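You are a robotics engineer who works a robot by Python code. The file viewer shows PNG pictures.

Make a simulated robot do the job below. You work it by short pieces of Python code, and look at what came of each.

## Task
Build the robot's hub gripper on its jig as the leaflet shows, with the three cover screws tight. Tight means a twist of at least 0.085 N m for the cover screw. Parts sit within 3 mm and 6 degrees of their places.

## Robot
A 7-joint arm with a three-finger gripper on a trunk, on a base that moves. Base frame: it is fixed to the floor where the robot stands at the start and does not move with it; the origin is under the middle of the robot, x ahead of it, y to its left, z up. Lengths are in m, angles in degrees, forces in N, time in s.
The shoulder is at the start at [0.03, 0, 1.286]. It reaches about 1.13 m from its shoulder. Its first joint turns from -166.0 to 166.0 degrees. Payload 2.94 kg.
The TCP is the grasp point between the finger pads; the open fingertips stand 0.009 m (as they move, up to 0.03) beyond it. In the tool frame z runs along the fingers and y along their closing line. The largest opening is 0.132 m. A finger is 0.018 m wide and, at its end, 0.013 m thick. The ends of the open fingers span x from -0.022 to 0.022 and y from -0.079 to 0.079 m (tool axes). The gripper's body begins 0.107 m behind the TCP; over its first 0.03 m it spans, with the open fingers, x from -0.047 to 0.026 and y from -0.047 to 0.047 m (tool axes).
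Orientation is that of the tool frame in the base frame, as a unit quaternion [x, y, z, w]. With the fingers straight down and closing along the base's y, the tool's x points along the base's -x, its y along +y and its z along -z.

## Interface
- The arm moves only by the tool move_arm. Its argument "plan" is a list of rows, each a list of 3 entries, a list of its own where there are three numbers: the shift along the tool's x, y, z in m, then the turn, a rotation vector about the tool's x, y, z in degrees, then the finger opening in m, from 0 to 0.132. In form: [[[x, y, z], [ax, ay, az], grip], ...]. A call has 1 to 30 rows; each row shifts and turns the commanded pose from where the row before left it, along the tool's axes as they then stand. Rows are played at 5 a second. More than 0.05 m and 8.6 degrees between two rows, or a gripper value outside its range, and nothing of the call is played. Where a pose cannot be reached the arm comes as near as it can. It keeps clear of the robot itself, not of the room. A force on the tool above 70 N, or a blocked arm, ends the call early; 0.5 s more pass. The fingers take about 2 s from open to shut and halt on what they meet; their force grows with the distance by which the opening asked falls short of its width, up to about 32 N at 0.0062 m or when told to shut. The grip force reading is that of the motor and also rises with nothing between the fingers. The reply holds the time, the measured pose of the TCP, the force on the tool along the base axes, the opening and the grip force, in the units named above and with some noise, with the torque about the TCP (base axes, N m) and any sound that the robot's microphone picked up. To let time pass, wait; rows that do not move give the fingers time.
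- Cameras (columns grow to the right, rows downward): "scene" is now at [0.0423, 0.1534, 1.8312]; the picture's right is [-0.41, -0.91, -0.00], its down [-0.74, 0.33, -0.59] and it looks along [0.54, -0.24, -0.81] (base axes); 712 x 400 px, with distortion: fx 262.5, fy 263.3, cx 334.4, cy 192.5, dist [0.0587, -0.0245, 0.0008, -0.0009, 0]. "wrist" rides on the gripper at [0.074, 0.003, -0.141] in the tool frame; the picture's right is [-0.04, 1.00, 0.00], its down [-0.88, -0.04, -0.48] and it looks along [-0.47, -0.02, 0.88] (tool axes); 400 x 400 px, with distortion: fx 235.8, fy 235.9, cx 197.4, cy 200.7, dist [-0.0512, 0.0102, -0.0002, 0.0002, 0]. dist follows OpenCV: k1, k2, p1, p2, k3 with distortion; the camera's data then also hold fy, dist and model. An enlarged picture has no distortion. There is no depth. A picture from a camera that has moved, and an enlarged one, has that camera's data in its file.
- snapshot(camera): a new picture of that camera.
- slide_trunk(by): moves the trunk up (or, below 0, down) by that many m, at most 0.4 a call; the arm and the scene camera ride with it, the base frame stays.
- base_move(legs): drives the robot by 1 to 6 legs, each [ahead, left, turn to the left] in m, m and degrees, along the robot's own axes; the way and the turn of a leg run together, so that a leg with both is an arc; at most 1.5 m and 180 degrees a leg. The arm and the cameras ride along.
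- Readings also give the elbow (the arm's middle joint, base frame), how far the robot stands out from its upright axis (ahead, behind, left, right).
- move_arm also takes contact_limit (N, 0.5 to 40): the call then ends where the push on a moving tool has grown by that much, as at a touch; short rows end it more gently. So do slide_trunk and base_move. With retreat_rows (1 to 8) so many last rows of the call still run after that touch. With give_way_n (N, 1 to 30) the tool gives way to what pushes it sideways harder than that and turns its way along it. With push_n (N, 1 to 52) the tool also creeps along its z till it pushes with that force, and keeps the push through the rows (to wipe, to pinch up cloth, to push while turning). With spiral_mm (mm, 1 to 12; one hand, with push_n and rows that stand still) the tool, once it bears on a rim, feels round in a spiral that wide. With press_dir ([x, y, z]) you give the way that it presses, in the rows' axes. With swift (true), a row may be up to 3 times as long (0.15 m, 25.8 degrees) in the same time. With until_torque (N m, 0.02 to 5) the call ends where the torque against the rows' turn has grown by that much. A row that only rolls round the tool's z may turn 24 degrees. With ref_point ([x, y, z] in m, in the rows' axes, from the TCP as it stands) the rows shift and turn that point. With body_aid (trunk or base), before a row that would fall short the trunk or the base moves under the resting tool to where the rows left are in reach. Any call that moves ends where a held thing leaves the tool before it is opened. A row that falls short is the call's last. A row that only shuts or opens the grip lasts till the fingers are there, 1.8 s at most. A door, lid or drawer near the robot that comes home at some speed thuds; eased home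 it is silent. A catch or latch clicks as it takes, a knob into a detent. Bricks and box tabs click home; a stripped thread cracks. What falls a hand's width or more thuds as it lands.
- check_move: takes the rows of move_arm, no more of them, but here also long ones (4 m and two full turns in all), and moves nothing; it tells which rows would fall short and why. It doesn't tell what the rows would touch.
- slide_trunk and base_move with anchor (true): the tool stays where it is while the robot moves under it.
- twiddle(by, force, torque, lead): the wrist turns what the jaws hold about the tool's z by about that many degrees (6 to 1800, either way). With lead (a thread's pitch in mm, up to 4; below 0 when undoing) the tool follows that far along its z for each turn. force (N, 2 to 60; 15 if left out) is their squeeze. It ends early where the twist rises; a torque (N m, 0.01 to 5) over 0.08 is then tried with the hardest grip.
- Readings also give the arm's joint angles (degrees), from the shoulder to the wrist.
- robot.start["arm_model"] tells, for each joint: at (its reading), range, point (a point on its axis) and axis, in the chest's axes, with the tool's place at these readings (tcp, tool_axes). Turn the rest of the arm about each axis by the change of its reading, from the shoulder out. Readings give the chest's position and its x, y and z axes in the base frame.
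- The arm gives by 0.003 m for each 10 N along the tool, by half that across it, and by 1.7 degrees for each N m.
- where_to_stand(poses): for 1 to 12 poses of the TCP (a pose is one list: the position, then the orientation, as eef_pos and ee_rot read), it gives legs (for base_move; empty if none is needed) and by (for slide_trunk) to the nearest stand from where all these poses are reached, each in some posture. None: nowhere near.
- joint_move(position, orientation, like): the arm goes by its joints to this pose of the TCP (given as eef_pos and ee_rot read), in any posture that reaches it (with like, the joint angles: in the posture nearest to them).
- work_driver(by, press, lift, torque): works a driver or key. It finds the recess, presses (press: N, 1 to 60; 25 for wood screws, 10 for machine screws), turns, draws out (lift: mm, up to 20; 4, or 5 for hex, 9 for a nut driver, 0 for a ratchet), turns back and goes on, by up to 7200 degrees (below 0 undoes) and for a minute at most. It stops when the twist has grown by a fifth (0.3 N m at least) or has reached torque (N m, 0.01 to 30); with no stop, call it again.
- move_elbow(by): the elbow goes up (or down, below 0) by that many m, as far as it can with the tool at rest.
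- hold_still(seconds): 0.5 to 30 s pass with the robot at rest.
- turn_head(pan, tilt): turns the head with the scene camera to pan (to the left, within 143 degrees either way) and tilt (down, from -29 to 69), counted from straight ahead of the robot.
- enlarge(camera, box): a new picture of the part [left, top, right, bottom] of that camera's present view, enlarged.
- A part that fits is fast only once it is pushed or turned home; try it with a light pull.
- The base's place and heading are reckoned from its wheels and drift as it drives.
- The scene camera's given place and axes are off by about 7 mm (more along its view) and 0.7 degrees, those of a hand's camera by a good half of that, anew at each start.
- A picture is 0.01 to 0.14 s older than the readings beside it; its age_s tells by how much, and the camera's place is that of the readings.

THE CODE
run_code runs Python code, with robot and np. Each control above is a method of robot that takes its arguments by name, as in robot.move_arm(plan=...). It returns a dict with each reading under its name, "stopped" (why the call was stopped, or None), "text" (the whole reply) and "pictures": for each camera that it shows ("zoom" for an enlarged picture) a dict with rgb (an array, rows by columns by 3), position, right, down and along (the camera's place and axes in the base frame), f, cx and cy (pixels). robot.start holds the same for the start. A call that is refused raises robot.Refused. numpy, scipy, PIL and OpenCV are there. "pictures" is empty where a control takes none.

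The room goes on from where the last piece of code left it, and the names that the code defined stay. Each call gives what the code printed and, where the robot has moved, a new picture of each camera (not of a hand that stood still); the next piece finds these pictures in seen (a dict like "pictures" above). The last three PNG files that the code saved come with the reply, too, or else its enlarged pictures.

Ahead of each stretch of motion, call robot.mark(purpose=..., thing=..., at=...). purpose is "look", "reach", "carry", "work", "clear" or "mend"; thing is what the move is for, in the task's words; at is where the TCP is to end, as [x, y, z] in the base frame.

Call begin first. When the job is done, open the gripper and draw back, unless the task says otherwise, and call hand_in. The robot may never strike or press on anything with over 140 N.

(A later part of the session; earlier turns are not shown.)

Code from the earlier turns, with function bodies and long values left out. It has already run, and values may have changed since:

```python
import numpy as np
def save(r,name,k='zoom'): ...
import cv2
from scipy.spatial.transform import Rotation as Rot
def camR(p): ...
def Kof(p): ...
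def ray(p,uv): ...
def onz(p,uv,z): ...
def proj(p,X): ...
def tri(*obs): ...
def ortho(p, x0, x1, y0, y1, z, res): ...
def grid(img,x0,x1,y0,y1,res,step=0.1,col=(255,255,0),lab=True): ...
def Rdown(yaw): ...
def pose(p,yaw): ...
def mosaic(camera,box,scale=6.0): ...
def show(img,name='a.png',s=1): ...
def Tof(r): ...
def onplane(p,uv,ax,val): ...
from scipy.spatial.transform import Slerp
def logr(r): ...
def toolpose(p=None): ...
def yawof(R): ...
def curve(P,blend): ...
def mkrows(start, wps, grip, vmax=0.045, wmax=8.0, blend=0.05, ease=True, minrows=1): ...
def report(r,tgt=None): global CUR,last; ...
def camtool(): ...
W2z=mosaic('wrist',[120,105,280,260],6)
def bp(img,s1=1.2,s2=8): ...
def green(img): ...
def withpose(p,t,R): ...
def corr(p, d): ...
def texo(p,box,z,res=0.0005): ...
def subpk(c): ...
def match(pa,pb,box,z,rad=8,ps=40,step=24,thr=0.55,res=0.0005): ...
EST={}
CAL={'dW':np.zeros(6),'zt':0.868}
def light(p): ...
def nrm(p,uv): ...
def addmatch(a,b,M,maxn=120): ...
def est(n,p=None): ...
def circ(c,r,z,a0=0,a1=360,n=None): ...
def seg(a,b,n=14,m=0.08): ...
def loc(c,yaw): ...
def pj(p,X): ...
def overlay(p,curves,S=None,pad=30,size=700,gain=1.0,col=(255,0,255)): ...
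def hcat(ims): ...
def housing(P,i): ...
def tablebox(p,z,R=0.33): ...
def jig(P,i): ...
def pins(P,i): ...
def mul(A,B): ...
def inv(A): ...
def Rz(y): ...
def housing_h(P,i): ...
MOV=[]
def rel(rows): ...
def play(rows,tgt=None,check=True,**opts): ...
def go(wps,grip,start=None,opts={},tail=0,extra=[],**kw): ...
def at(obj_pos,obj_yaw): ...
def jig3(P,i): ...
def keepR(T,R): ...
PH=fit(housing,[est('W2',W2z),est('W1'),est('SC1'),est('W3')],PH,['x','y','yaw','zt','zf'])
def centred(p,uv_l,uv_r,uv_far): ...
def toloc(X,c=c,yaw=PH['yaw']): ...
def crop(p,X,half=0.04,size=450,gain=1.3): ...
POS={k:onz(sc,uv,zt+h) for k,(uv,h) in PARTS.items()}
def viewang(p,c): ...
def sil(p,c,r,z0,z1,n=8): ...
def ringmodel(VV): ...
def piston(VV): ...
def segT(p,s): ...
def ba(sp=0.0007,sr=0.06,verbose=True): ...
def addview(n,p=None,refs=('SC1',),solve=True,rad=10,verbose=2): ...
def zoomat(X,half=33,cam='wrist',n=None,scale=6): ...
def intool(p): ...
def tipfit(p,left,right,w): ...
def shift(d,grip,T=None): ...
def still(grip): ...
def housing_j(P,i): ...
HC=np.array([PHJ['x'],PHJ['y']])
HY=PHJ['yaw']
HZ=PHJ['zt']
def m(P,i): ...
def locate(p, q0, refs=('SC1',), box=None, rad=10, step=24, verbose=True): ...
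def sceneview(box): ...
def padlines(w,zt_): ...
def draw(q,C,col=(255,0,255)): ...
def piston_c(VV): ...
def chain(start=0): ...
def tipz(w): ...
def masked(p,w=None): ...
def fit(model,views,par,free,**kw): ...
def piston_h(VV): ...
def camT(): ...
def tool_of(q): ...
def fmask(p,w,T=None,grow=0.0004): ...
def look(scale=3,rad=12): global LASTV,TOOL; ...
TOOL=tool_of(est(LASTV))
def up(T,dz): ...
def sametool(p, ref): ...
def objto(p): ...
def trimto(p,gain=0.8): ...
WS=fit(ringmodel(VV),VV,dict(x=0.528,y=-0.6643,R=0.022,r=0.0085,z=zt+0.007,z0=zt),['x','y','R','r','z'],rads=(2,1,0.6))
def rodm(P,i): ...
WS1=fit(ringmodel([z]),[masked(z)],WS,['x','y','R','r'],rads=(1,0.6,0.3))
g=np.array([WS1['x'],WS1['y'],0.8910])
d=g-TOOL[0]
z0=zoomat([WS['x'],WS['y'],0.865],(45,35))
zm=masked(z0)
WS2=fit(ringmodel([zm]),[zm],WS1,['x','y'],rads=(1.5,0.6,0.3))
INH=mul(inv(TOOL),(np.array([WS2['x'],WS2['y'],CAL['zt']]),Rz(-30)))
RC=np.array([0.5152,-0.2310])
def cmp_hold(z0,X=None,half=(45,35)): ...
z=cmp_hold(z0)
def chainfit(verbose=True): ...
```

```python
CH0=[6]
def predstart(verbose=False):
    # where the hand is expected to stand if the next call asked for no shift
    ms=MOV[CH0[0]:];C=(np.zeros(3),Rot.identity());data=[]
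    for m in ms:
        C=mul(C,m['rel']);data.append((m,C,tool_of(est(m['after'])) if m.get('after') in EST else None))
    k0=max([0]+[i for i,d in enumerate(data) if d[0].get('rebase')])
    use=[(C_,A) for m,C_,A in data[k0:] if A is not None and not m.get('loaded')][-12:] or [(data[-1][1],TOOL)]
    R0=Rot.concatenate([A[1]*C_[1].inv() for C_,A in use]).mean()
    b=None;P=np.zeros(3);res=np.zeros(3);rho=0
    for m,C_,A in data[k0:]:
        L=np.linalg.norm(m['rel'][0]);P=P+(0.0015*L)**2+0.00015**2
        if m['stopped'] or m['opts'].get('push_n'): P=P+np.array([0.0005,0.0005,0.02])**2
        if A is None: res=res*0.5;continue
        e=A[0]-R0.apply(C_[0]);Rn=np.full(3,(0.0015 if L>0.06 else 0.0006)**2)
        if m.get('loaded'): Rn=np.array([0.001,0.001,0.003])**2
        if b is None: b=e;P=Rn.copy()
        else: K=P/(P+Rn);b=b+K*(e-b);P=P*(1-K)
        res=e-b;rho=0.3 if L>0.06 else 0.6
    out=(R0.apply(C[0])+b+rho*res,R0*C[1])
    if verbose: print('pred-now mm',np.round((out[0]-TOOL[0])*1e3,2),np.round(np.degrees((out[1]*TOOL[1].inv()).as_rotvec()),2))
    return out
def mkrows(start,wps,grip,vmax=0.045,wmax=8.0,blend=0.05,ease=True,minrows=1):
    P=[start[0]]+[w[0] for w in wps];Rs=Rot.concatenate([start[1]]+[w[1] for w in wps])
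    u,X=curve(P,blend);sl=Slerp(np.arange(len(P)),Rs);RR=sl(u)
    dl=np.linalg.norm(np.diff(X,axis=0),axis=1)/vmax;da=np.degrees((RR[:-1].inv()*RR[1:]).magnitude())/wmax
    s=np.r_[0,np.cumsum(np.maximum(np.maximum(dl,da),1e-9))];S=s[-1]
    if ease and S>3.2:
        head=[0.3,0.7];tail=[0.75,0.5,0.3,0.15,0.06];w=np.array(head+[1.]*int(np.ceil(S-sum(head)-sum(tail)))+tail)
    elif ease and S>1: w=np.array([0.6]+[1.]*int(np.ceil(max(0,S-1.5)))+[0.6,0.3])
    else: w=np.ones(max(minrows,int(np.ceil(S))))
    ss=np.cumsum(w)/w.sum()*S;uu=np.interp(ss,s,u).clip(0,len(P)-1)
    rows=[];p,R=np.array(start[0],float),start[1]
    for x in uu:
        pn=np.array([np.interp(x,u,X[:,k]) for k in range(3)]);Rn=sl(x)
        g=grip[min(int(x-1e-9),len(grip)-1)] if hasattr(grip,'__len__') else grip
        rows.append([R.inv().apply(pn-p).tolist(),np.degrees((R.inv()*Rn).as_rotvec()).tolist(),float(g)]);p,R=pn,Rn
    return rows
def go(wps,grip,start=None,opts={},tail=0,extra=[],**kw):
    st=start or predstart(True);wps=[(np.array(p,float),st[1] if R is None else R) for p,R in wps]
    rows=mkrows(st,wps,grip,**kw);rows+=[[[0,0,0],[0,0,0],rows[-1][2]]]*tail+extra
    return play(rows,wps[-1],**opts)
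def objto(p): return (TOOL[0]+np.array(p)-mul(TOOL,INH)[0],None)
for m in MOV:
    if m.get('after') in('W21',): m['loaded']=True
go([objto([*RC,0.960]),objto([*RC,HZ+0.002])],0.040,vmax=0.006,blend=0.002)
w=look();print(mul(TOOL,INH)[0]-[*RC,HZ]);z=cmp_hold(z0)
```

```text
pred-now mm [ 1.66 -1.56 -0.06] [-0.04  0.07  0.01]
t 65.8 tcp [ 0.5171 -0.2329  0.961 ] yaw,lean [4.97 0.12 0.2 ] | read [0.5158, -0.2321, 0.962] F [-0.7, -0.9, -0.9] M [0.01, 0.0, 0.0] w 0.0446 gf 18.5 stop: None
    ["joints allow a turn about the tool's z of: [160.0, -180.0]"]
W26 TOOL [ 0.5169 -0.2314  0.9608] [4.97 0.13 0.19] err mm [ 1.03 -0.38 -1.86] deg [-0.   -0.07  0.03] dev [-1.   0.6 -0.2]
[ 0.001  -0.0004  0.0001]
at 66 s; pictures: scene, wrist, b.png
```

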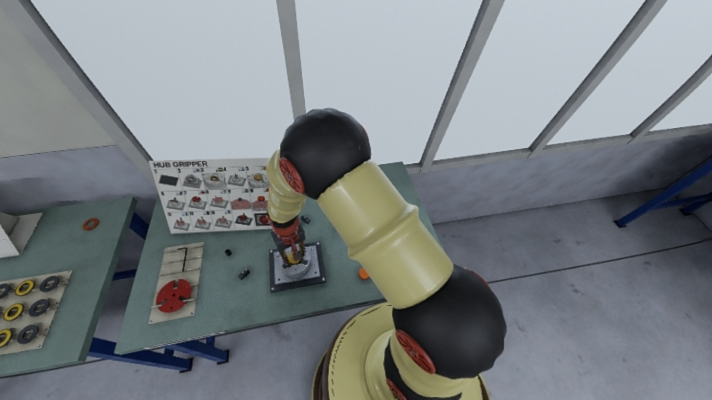

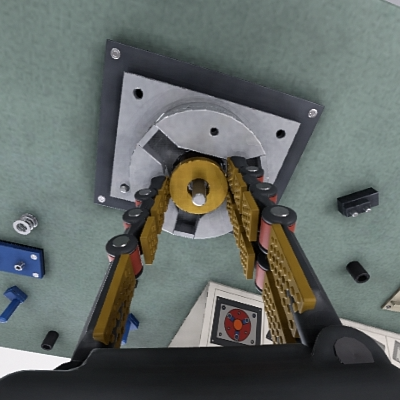

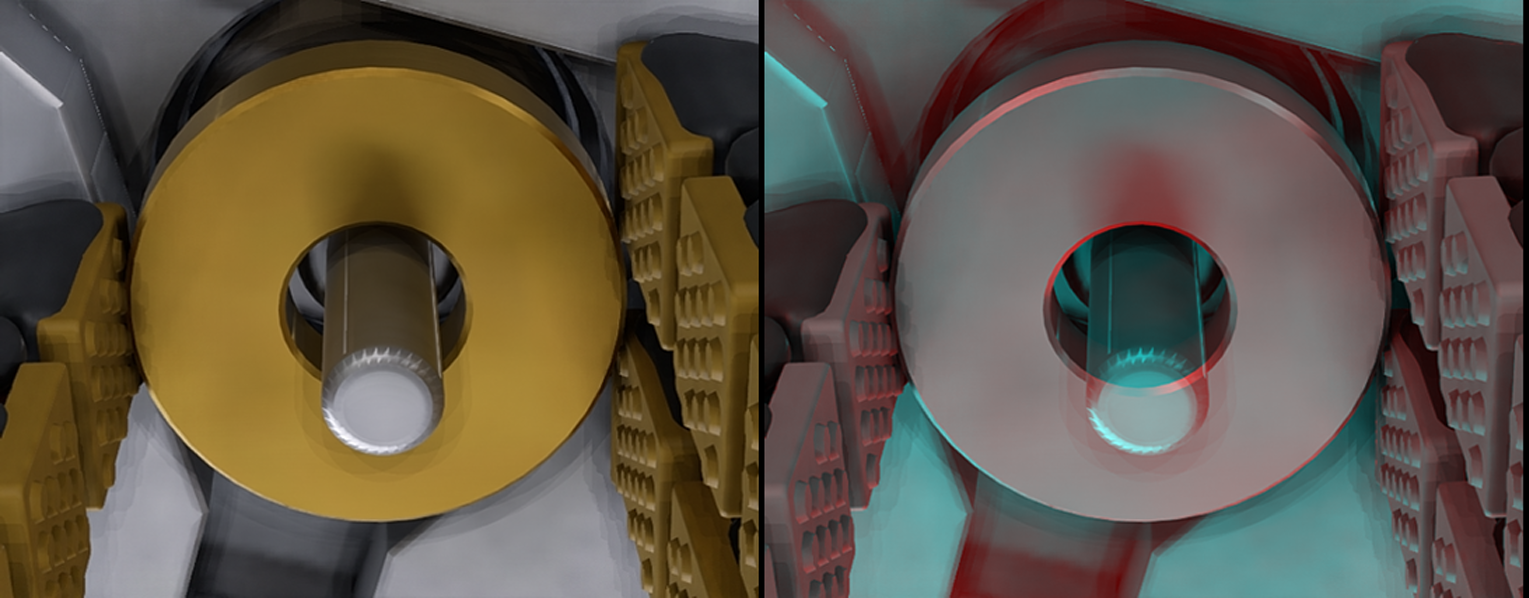

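```python
go([objto([*RC,HZ-0.0027])],0.040,vmax=0.001,ease=False,tail=1)
w=look();print(mul(TOOL,INH)[0]-[*RC,HZ]);z=cmp_hold(z0)
```

```text
pred-now mm [-0.06 -0.05  0.28] [-0.01  0.06 -0.01]
t 66.9 tcp [ 0.5166 -0.2316  0.961 ] yaw,lean [4.94 0.09 0.05] | read [0.5158, -0.2321, 0.9618] F [0.7, 0.8, 6.5] M [-0.02, 0.05, -0.04] w 0.0446 gf 18.2 stop: None
    ["joints allow a turn about the tool's z of: [160.0, -180.0]"]
W27 TOOL [ 0.5169 -0.2315  0.9606] [4.91 0.13 0.04] err mm [ 1.03 -0.45  2.66] deg [-0.15 -0.06 -0.05] dev [-0.6 -0.7 -0.5]
[ 0.001  -0.0005 -0.    ]
at 67 s; pictures: scene, wrist, b.png
```

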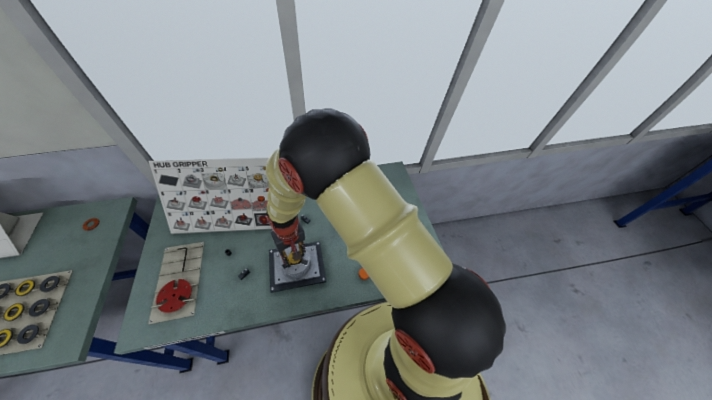

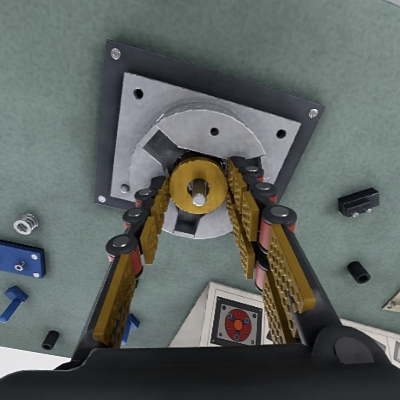

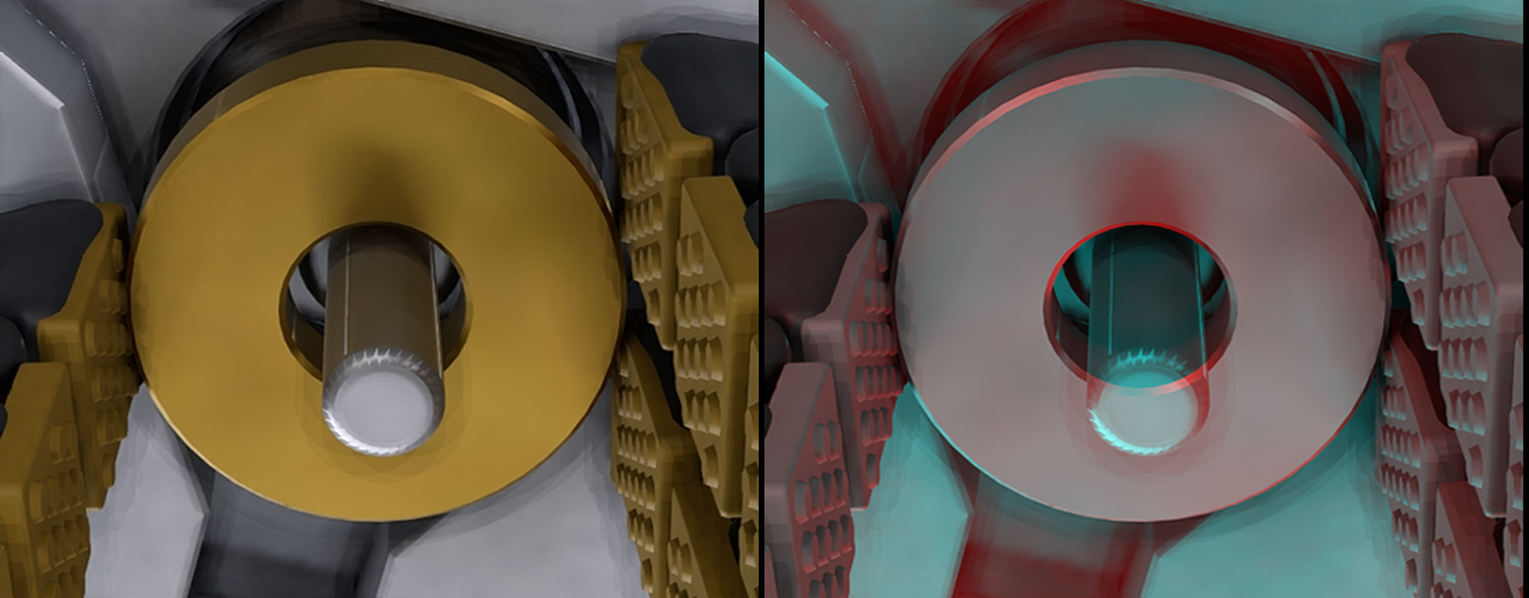

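```python
MOV[-1]['loaded']=True
def tipz(w): return np.interp(w,[0,0.02,0.045,0.055,0.08,0.11,0.132],[0.032,0.032,0.032,0.031,0.027,0.019,0.011])
_tipz=tipz
def fmask(p,w,T=None,grow=0.0004):
    T=T or tool_of(p);m=np.zeros(p['rgb'].shape[:2],np.uint8);tz=tipz(w)-0.003
    for sgn,xs in((-1,(0.009,-0.009)),(1,(0.022,0.004)),(1,(-0.004,-0.022))):
        for z0,z1,t0,t1,dx,y0 in((tz+grow,tz-0.026,0.0135,0.016,0.0,-grow),(tz-0.02,tz-0.075,0.021,0.026,0.0015,0.0008)):
            P=[[x+np.sign(x-np.mean(xs))*(grow+dx),sgn*(w/2+y),zz] for x in xs for zz,t in((z0,t0),(z1,t1)) for y in(y0,t)]
            u=pj(p,T[0]+T[1].apply(P));cv2.fillConvexPoly(m,cv2.convexHull(np.round(u).astype(np.int32)),1)
    return m
play([shift([0,0,0.0016],0.040),shift([0,0,0.0016],0.040),still(0.040)])
w=look();print(mul(TOOL,INH)[0]-[*RC,HZ]);z=cmp_hold(z0)
```

```text
t 68.4 tcp [ 0.5151 -0.2312  0.9619] yaw,lean [ 4.89  0.12 -0.04] | read [0.5143, -0.2319, 0.9624] F [-0.2, -0.3, -0.1] M [-0.03, -0.01, 0.01] w 0.0446 gf 18.3 stop: None
    ["joints allow a turn about the tool's z of: [160.0, -180.0]"]
W28 TOOL [ 0.5152 -0.2301  0.9619] [4.9  0.06 0.01]  dev [-0.5 -0.1  0.1]
[-0.0007  0.0008  0.0013]
at 68 s; pictures: scene, wrist, b.png
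```

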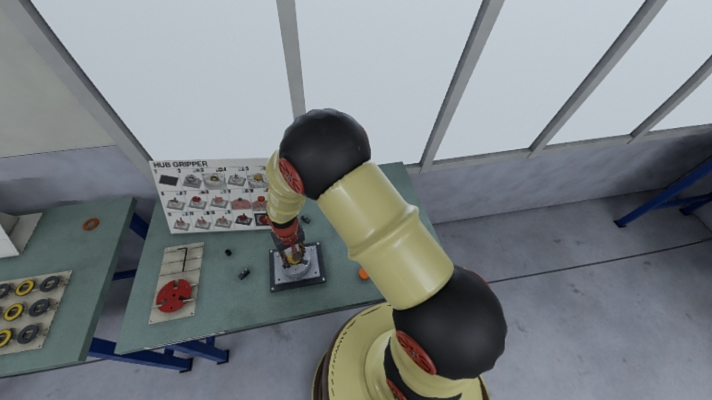

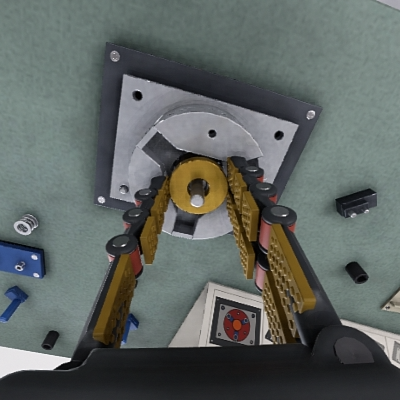

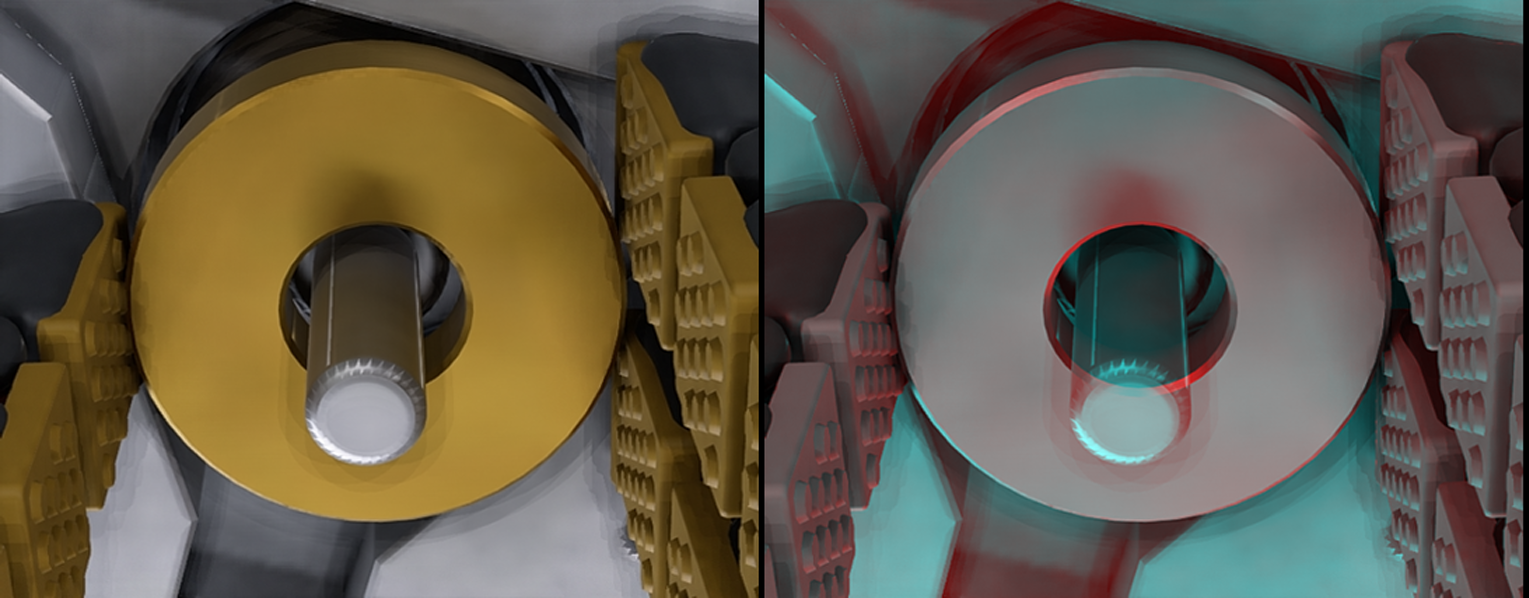

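```python
play([shift([0.00025,-0.0003,-0.0003],0.040),shift([0.00015,-0.0002,-0.0005],0.040),still(0.040)])
w=look();print(mul(TOOL,INH)[0]-[*RC,HZ]);z=cmp_hold(z0)
```

```text
t 69.2 tcp [ 0.5152 -0.2315  0.9608] yaw,lean [ 4.78  0.09 -0.04] | read [0.5149, -0.231, 0.9619] F [-0.7, 1.5, 0.6] M [0.01, 0.01, -0.05] w 0.0446 gf 18.2 stop: None
    ["joints allow a turn about the tool's z of: [160.0, -180.0]"]
W29 TOOL [ 0.5159 -0.2306  0.9607] [4.9  0.01 0.03]  dev [ 0.2 -0.4 -0. ]
[ 0.0001  0.0004 -0.    ]
at 69 s; pictures: scene, wrist, b.png
```

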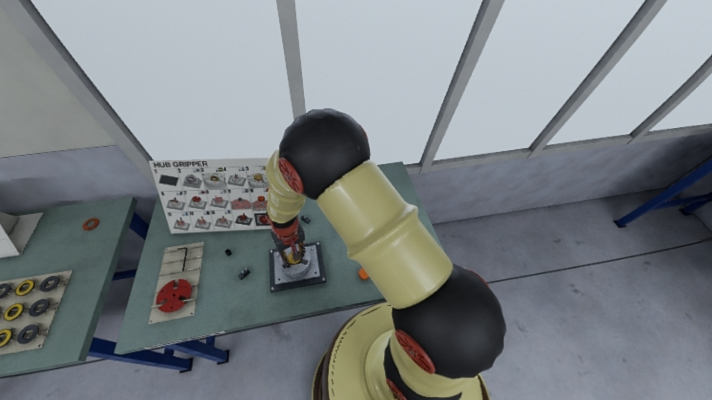

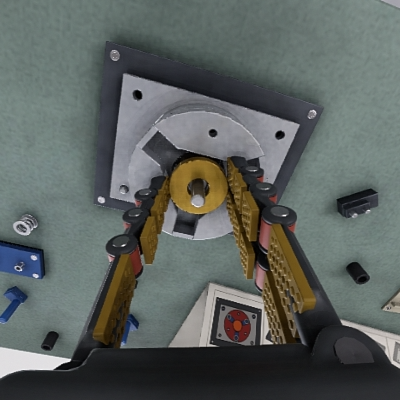

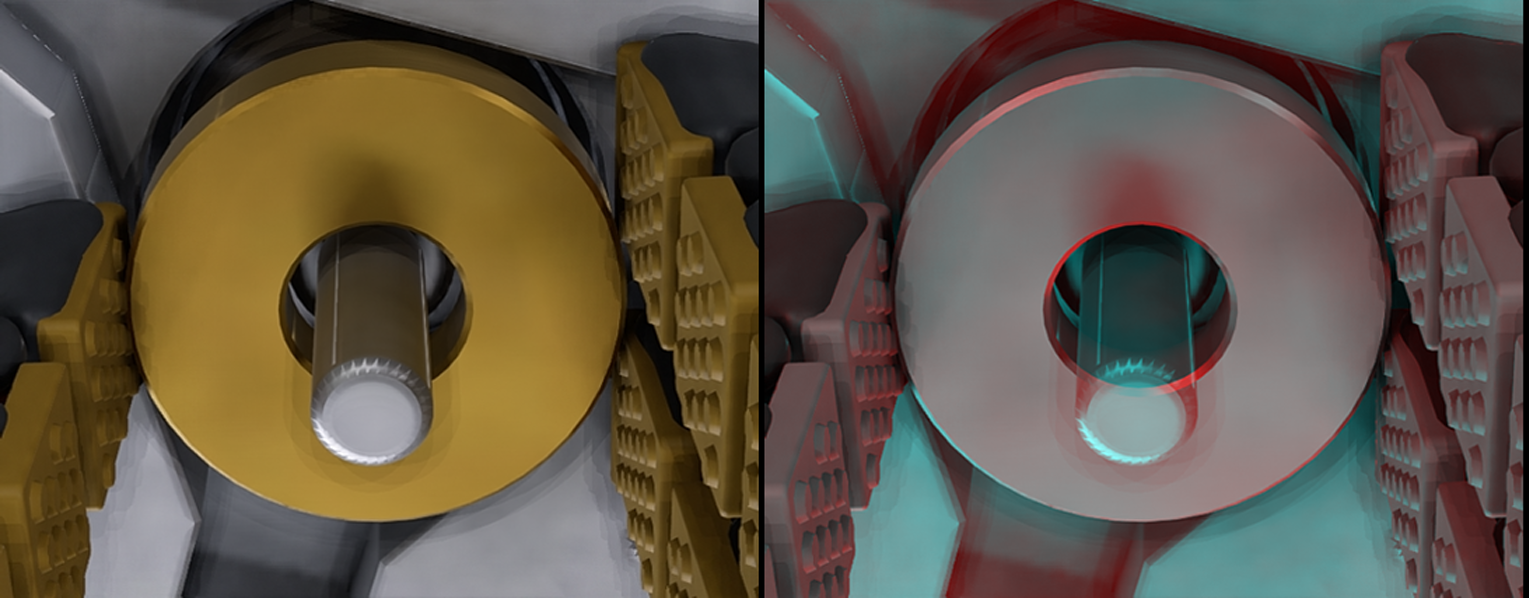

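```python
robot.mark(purpose='clear',thing='brass washer',at=TOOL[0].tolist())
play([still(0.053)]);w=look()
z=zoomat([*HC,HZ-0.01],(55,50));show(z,'a.png',1.4)
```

```text
t 70.2 tcp [ 0.515  -0.2311  0.9606] yaw,lean [ 4.77  0.04 -0.06] | read [0.5147, -0.2306, 0.9616] F [0.8, -1.7, 1.2] M [0.01, -0.02, -0.04] w 0.0526 gf 0.0 stop: None
    ['mean force: [-0.16, -0.59, 1.4]', "joints allow a turn about the tool's z of: [160.0, -180.0]"]
W30 TOOL [ 0.5157 -0.2302  0.9603] [ 4.88 -0.04  0.01]  dev [ 0.2 -0.4 -0.1]
at 70 s; pictures: scene, wrist, a.png
```

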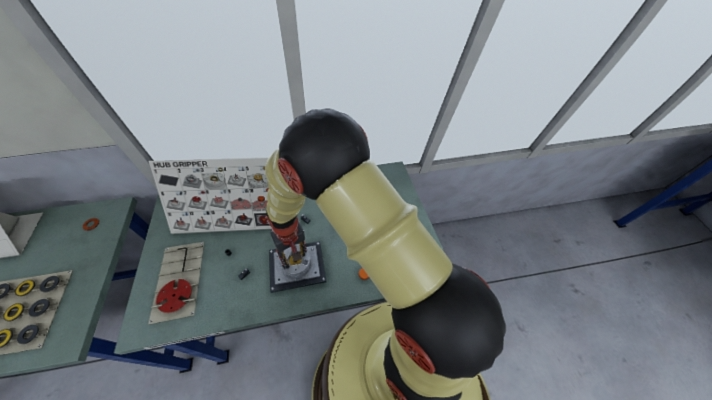

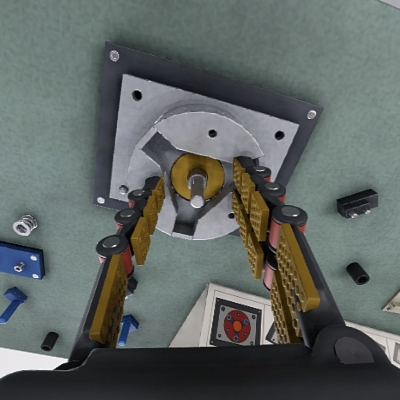

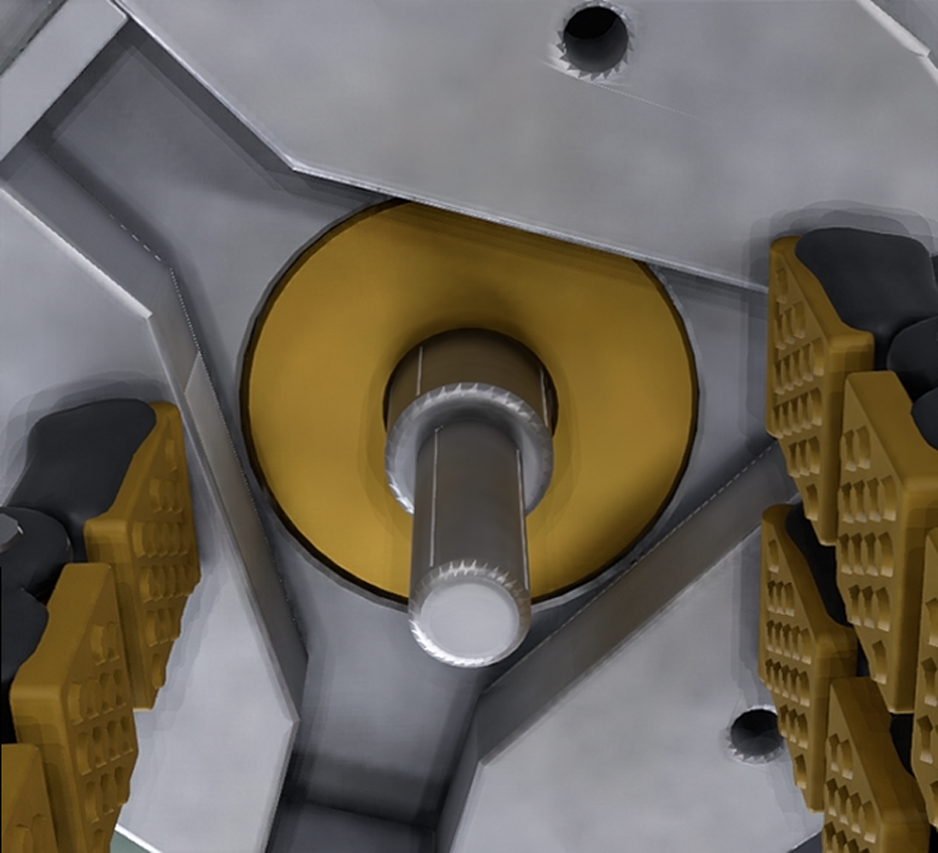

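```python
MOV[-1]['loaded']=True
zm=masked(z)
def m(P,i):
    c=(P['x'],P['y']);a=viewang(z,c);return [circ(c,0.0222,P['z'],a+45,a+160,40),circ(c,0.0222,P['z'],a-160,a-60,40),circ(c,0.0087,P['z'],a-80,a+80,20)]
Pw=fit(m,[zm],dict(x=HC[0],y=HC[1],z=HZ-0.0135),['x','y','z'],rads=(1,0.5));print('washer top below housing top',HZ-Pw['z'])
def boxedges(p,L,u0,u1,hw,z0,z1,bottom=True,n=10,vert=True):
    cs=[(u0,-hw),(u1,-hw),(u1,hw),(u0,hw)];C=[];vis=[]
    for k in range(4):
        a,b=L(*cs[k],z1),L(*cs[(k+1)%4],z1);C.append(seg(a,b,n,0.12))
        nrm_=np.array([(b-a)[1],-(b-a)[0]]);v=nrm_@(np.array(p['position'][:2])-(a+b)[:2]/2)>0;vis.append(v)
        if v and bottom: C.append(seg(L(*cs[k],z0),L(*cs[(k+1)%4],z0),n,0.12))
    for k in range(4):
        if vert and vis[k]!=vis[k-1]: C.append(seg(L(*cs[k],z0),L(*cs[k],z1),5,0.2))
    return C
def jawmodel(VV):
    def m(P,i):
        # origin: middle of the outer end, on the underside; +u points outward
        L=loc((P['x'],P['y']),P['yaw']);z0=P['z0'];p=VV[i]
        return boxedges(p,L,-P['L'],0,P['hw'],z0,z0+P['h'])+boxedges(p,L,-P['L2'],-P['e2'],P['hw2'],z0+P['h'],z0+P['h2'],False)+[circ(L(-P['p1'],0),P['r1'],z0+P['h3']),circ(L(-P['p2'],0),P['r2'],z0+P['h3'])]
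    return m
def pick(n,k,half=0.035): return crop(est(n),POS[k],half,380,2.0)
JP={}
for k,obs in{'jawA':[('SC1',(262,160),(204,118)),('W5',(66,271),(139,322)),('W10',(151,93),(226,173)),('W16',(61,97),(147,189))],'jawB':[('SC1',(123,89),(183,127)),('W6',(241,338),(174,298)),('W9',(242,349),(172,309)),('W13',(188,339),(145,278))],'jawC':[('SC1',(228,85),(160,143)),('W13',(160,279),(259,263)),('W14',(162,281),(260,264)),('W21',(165,285),(266,262))]}.items():
    a=tri(*[(pick(n,k),u1) for n,u1,u2 in obs]);b=tri(*[(pick(n,k),u2) for n,u1,u2 in obs]);d=a[0]-b[0];print(k,a[0],b[0],np.linalg.norm(d),np.degrees(np.arctan2(d[1],d[0])),a[1].max())
    JP[k]=(a[0],np.degrees(np.arctan2(d[1],d[0])),[o[0] for o in obs])
JD=dict(L=0.040,hw=0.0085,h=0.0125,L2=0.026,e2=0.0005,hw2=0.006,h2=0.0195,p1=0.006,p2=0.020,r1=0.0028,r2=0.0023,h3=0.026,z0=CAL['zt']);JAW={};ims=[]
for k in JP:
    a,yaw,ns=JP[k];L=loc(a,yaw);o=L(JD['p1'],0);VV=[crop(est(n),POS[k],0.04,int(0.08/np.linalg.norm(POS[k]-EST[n][0])*est(n)['f']*1.5),2.0) for n in ns]
    P=fit(jawmodel(VV),VV,dict(JD,x=o[0],y=o[1],yaw=yaw),['x','y','yaw']+[q for q in JD if q!='z0'],rads=(1.5,1,0.6,0.4));JAW[k]=P
    ims.append(hcat([overlay(p,jawmodel(VV)(P,i),size=370,pad=8) for i,p in enumerate(VV)]))
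W_=max(i.shape[1] for i in ims);show(np.vstack([np.pad(i,((0,0),(0,W_-i.shape[1]),(0,0))) for i in ims]),'a.png')
```

```text
{'x': 0.51376, 'y': -0.2306, 'z': 0.91732} n 99 / 99 med px 0.3
washer top below housing top 0.011224873914894573
jawA [ 0.7153 -0.6771  0.8857] [ 0.7285 -0.6725  0.8857] 0.013949813604348394 -160.57582902837373 0.00022772684472311354
jawB [ 0.7026 -0.3199  0.8855] [ 0.6908 -0.3271  0.8851] 0.013845903190522658 31.48917322199607 0.00020621000111679564
jawC [ 0.5646 -0.058   0.8857] [ 0.5589 -0.0453  0.8856] 0.01402760274101449 -65.82344519198696 0.0001368767345033079
{'x': 0.71004, 'y': -0.67912, 'yaw': -160.62, 'L': 0.03934, 'hw': 0.00875, 'h': 0.01276, 'L2': 0.02547, 'e2': -0.00031, 'hw2': 0.00607, 'h2': 0.02035, 'p1': 0.00555, 'p2': 0.01954, 'r1': 0.00299, 'r2': 0.00249, 'h3': 0.02724} n 690 / 704 med px 0.5
{'x': 0.70756, 'y': -0.31678, 'yaw': 30.88, 'L': 0.0396, 'hw': 0.00864, 'h': 0.01249, 'L2': 0.02571, 'e2': 0.00027, 'hw2': 0.00593, 'h2': 0.01995, 'p1': 0.00593, 'p2': 0.01988, 'r1': 0.00303, 'r2': 0.00252, 'h3': 0.02719} n 678 / 704 med px 0.28
{'x': 0.56726, 'y': -0.06294, 'yaw': -66.46, 'L': 0.03984, 'hw': 0.0089, 'h': 0.01264, 'L2': 0.02582, 'e2': 2e-05, 'hw2': 0.006, 'h2': 0.01978, 'p1': 0.00582, 'p2': 0.01981, 'r1': 0.00284, 'r2': 0.00231, 'h3': 0.02673} n 697 / 704 med px 0.37
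at 70 s; pictures: a.png
```

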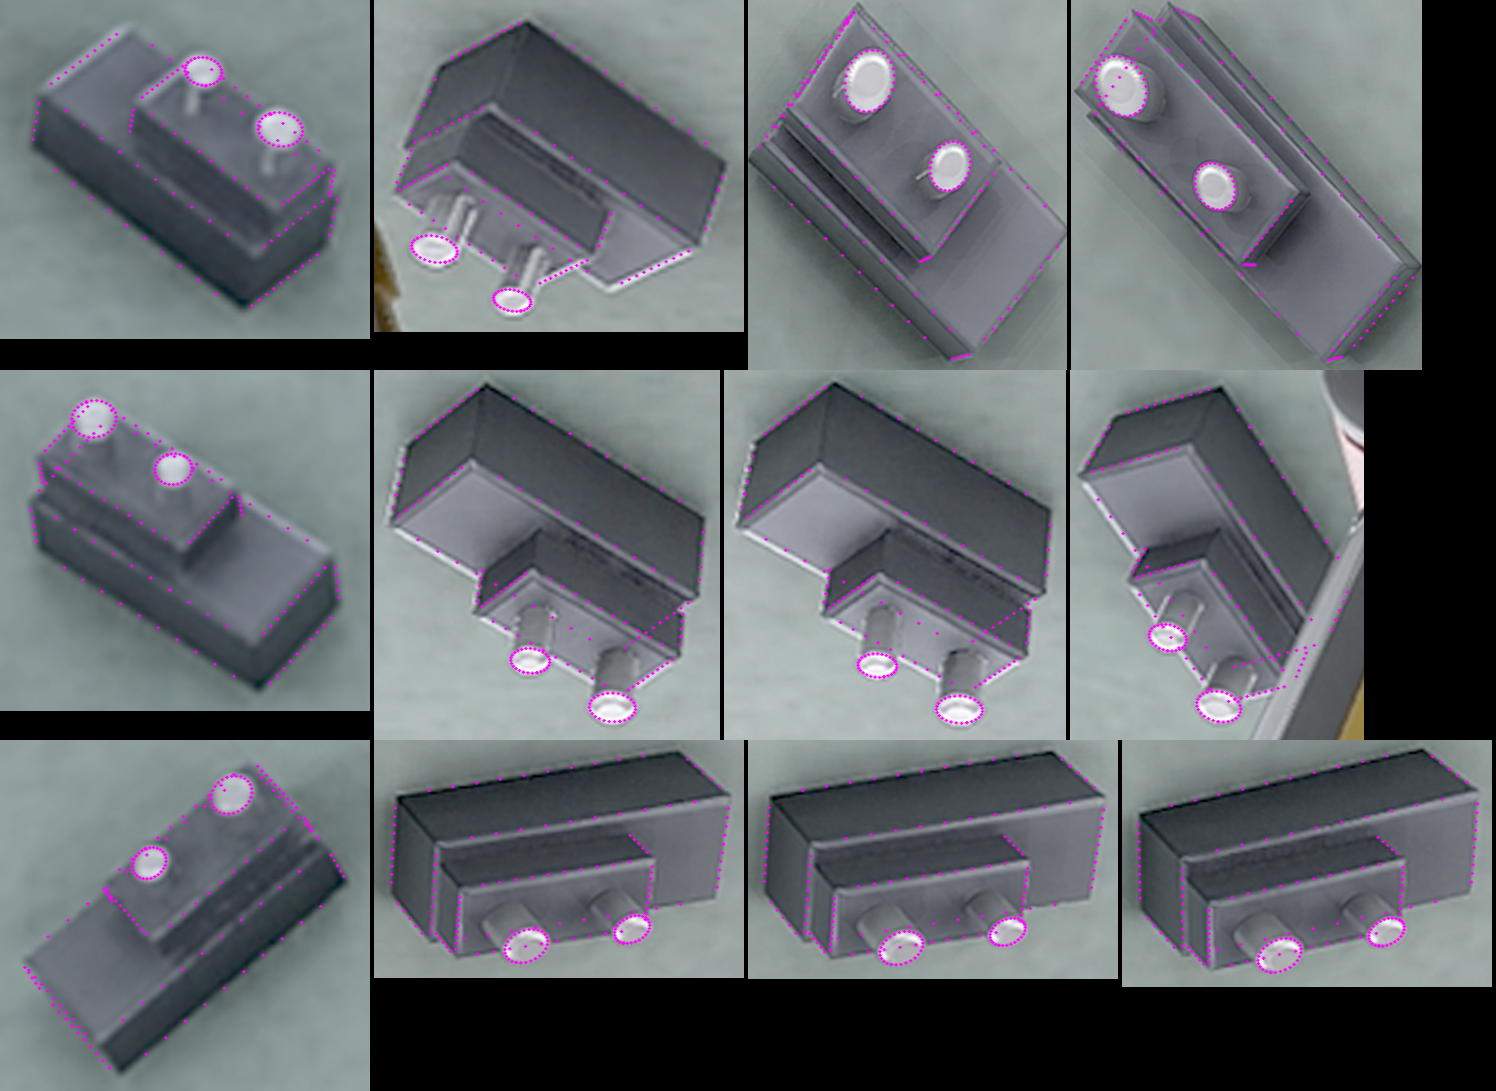

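```python
JD=dict(L=0.0398,hw=0.00875,h=0.0126,L2=0.0258,e2=0.0,hw2=0.006,h2=0.020,p1=0.0059,p2=0.0199,r1=0.003,r2=0.0025,h3=0.0272,z0=CAL['zt'])
def jawfit(VV,P0,free=('x','y','yaw'),rads=(1.0,0.6,0.35),**kw): return fit(jawmodel(VV),VV,P0,list(free),rads=rads,minG=1.0,**kw)
def gam(p,g=1.8):
    q=dict(p);q['rgb']=(255*(p['rgb']/255.)**(1/g)).astype(np.uint8);return q
for k in JP:
    VV=[crop(est(n),POS[k],0.04,int(0.08/np.linalg.norm(POS[k]-EST[n][0])*est(n)['f']*1.5),2.0) for n in JP[k][2]]
    JAW[k]=jawfit(VV,dict(JD,x=JAW[k]['x'],y=JAW[k]['y'],yaw=JAW[k]['yaw']))
def jawgrasp(P): return loc((P['x'],P['y']),P['yaw'])(-0.013,0,CAL['zt']+0.0134+0.032)
def reach(g,psi,opening,open0,lift=0.045,zc=None,above=0.004,via=[]):
    st=predstart(True);Rg=Rdown(psi);g=np.array(g);zc=zc or max(st[0][2]+lift,g[2]+0.06)
    p1=np.r_[st[0][:2],zc];dist=np.linalg.norm(g[:2]-p1[:2]);zc2=max(g[2]+0.06,zc-0.15*dist)
    return go([(p1,st[1])]+via+[(np.r_[g[:2],zc2],Rg),(g+[0,0,above],Rg)],[open0]+[opening]*(2+len(via)),start=st,blend=0.035)
k='jawC';psi=JAW[k]['yaw'];g=jawgrasp(JAW[k])
robot.mark(purpose='reach',thing='jaw',at=g.tolist())
reach(g,psi,0.028,0.053,lift=0.05)
w=look();z=zoomat(g-[0,0,0.032],(33,45));zm=masked(gam(z));P=jawfit([zm],JAW[k]);show(overlay(zm,fit.curves(0),S=1.6,pad=60),'a.png')
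```

```text
{'x': 0.70969, 'y': -0.67924, 'yaw': -160.6} n 692 / 704 med px 0.56
{'x': 0.70764, 'y': -0.31682, 'yaw': 30.64} n 692 / 704 med px 0.37
{'x': 0.56707, 'y': -0.06316, 'yaw': -66.58} n 700 / 704 med px 0.6
pred-now mm [ 0.1  -0.31  0.2 ] [ 0.13 -0.1   0.09]
t 73.8 tcp [ 0.5616 -0.0526  0.9068] yaw,lean [-66.44  -0.09  -0.29] | read [0.5605, -0.0533, 0.9076] F [0.3, -0.5, 0.0] M [-0.01, -0.03, -0.02] w 0.0279 gf 0.0 stop: None
    ["joints allow a turn about the tool's z of: [70.0, -270.0]"]
W31 TOOL [ 0.5614 -0.0524  0.9073] [-66.5   -0.04  -0.37] err mm [-0.5  -1.19 -0.66] deg [-0.37  0.04  0.08] dev [0.5 0.6 0.4]
{'x': 0.56693, 'y': -0.06349, 'yaw': -66.7} n 161 / 166 med px 1.05
at 74 s; pictures: scene, wrist, a.png
```

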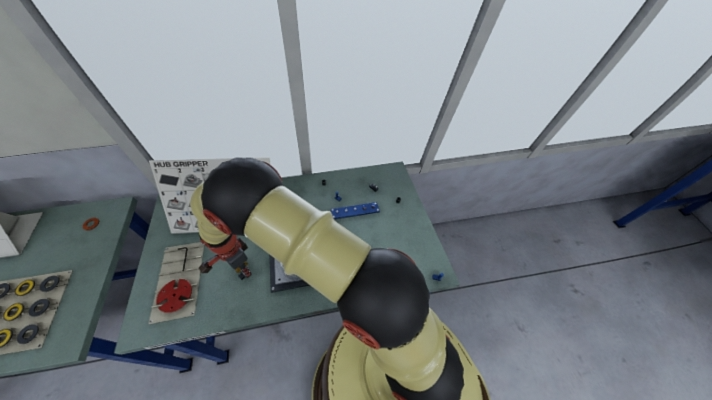

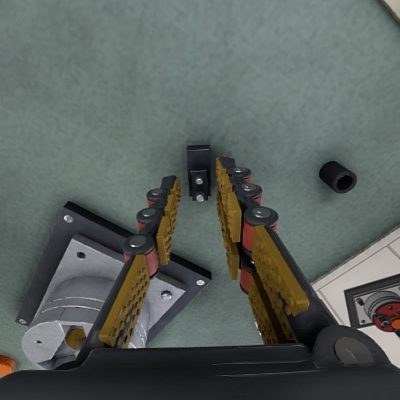

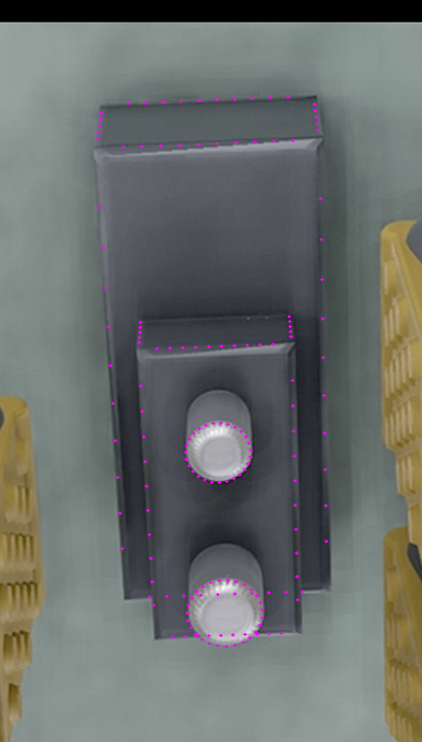

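```python
P=jawfit([zm],P,('x','y','yaw','hw','L','hw2','L2'),rads=(0.5,0.3));JD.update(hw=P['hw'],L=P['L'],hw2=P['hw2'],L2=P['L2'])
def grab(g,mid,final,R=None,n=2):
    st=predstart(True);rows=mkrows(st,[(np.array(g),R or st[1])],mid,ease=False,minrows=n)+[still(final)]
    return play(rows,(np.array(g),R or st[1]))
g=jawgrasp(P);grab(g,0.023,0.0065)
w=look();z0=zoomat(g-[0,0,0.032],(33,45));zm=masked(gam(z0));P2=jawfit([zm],P,rads=(1.5,0.8,0.4))
INH=mul(inv(TOOL),(np.array([P2['x'],P2['y'],CAL['zt']]),Rz(P2['yaw'])));print('in hand',INH[0],P2['yaw']-yawof(TOOL[1])[0]);show(overlay(zm,fit.curves(0),S=1.6,pad=100),'a.png')
```

```text
{'x': 0.56696, 'y': -0.06336, 'yaw': -66.71, 'hw': 0.00893, 'L': 0.03961, 'hw2': 0.00623, 'L2': 0.02536} n 164 / 166 med px 0.39
pred-now mm [0.37 0.45 0.5 ] [ 0.33 -0.04 -0.06]
t 75.9 tcp [ 0.5617 -0.0507  0.9023] yaw,lean [-66.5   -0.16  -0.1 ] | read [0.5619, -0.0511, 0.903] F [-0.7, -0.2, 0.2] M [-0.03, 0.0, 0.0] w 0.0125 gf 31.5 stop: None
    ["joints allow a turn about the tool's z of: [70.0, -270.0]"]
W32 TOOL [ 0.5621 -0.0516  0.9032] [-66.49  -0.1   -0.15] err mm [ 0.31 -0.2  -0.77] deg [-0.11  0.1   0.07] dev [ 0.9 -0.6  0.9]
{'x': 0.56698, 'y': -0.06355, 'yaw': -66.47} n 118 / 122 med px 0.47
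in hand [-0.0128 -0.0002  0.0447] 0.025351926843669048
at 76 s; pictures: scene, wrist, a.png
```

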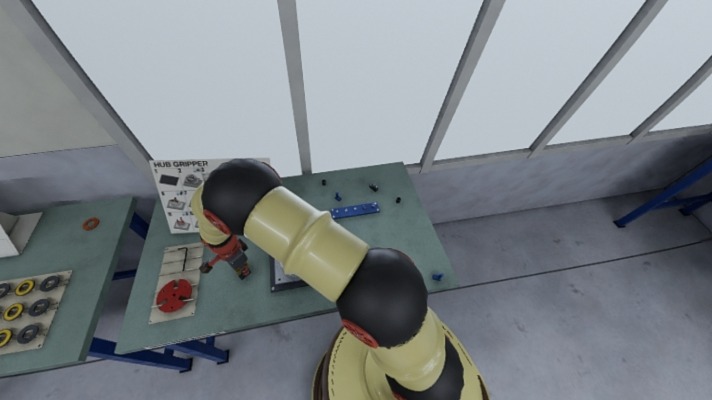

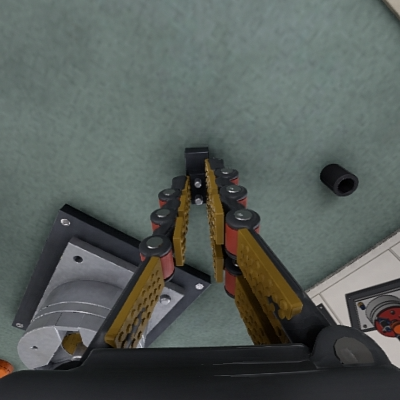

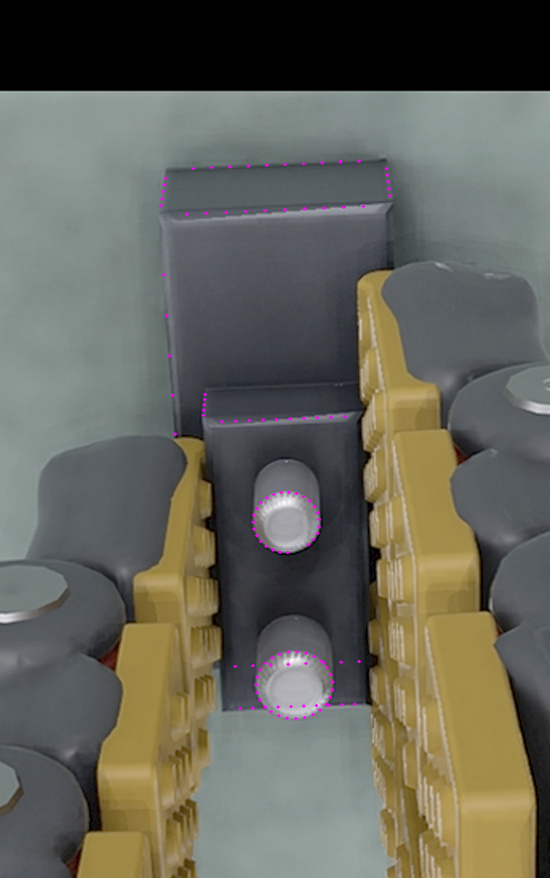

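```python
def slots(P,i):
    C=[]
    for a in(0,120,240):
        L=loc((P['x'],P['y']),P['yaw']+a);z=P['zt']
        C+=[seg(L(0.033,P['sw'],z),L(0.049,P['sw'],z),10),seg(L(0.033,-P['sw'],z),L(0.049,-P['sw'],z),10),seg(L(P['so'],-0.008,z),L(P['so'],0.008,z),10)]
        L=loc((P['x'],P['y']),P['yaw']+a+60);C+=[seg(L(P['ap'],-0.02,z),L(P['ap'],0.02,z),16),circ(L(P['rs'],0),P['rh'],z)]
    return C
S1=fit(slots,[est('W3'),est('W2',W2z),est('SC1')],dict(PH,sw=0.0093,so=0.050,ap=0.0238),['x','y','yaw','zt','sw','so','ap','rs'],rads=(0.7,0.4))
S2=fit(slots,[masked(est('W30'),0.0526),masked(est('W22'),0.0218)],dict(S1,x=HC[0],y=HC[1],yaw=HY,zt=HZ),['x','y','yaw','zt'],rads=(0.7,0.4))
def slotpose(a,r,z): return at(loc(HC,HY+a)(r,0,z),HY+a)
robot.mark(purpose='carry',thing='jaw',at=slotpose(0,0.0491,HZ-0.013)[0].tolist())
go([(TOOL[0]+[0,-0.005,0.10],TOOL[1]),slotpose(0,0.055,0.965),slotpose(0,0.0505,HZ+0.005)],0.0065,blend=0.04)
w=look();z=cmp_hold(z0,half=(45,50))
def jawerr(a,r=0.0491):
    O=mul(TOOL,INH);e=Rz(-HY-a).apply(O[0]-loc(HC,HY+a)(r,0,HZ));print('jaw radial,side,height mm',np.round(e*1e3,2),'yaw,tilts',np.round((Rz(-HY-a)*O[1]).as_euler('zyx',degrees=True),2));return e
jawerr(0)
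```

```text
{'x': 0.41169, 'y': -0.64322, 'yaw': -12.5, 'zt': 0.91704, 'sw': 0.00938, 'so': 0.04951, 'ap': 0.02374, 'rs': 0.04103} n 666 / 666 med px 0.26
{'x': 0.51476, 'y': -0.23114, 'yaw': -12.73, 'zt': 0.9293} n 217 / 217 med px 0.21
pred-now mm [-0.04  0.09  0.22] [ 0.09 -0.08 -0.07]
t 79.1 tcp [ 0.5532 -0.2385  0.9791] yaw,lean [-12.69   0.22  -0.52] | read [0.5517, -0.239, 0.979] F [-0.2, -0.1, -1.1] M [0.02, -0.02, 0.0] w 0.0125 gf 31.9 stop: None
    ["joints allow a turn about the tool's z of: [140.0, -200.0]"]
W33 TOOL [ 0.552  -0.2391  0.978 ] [-12.66   0.16  -0.51] err mm [ 0.22 -0.1  -0.19] deg [-0.34 -0.1   0.07] dev [-1.6 -1.2 -1. ]
jaw radial,side,height mm [ 1.77 -0.28  4.85] yaw,tilts [ 0.07 -0.17 -0.31]
at 79 s; pictures: scene, wrist, b.png
```

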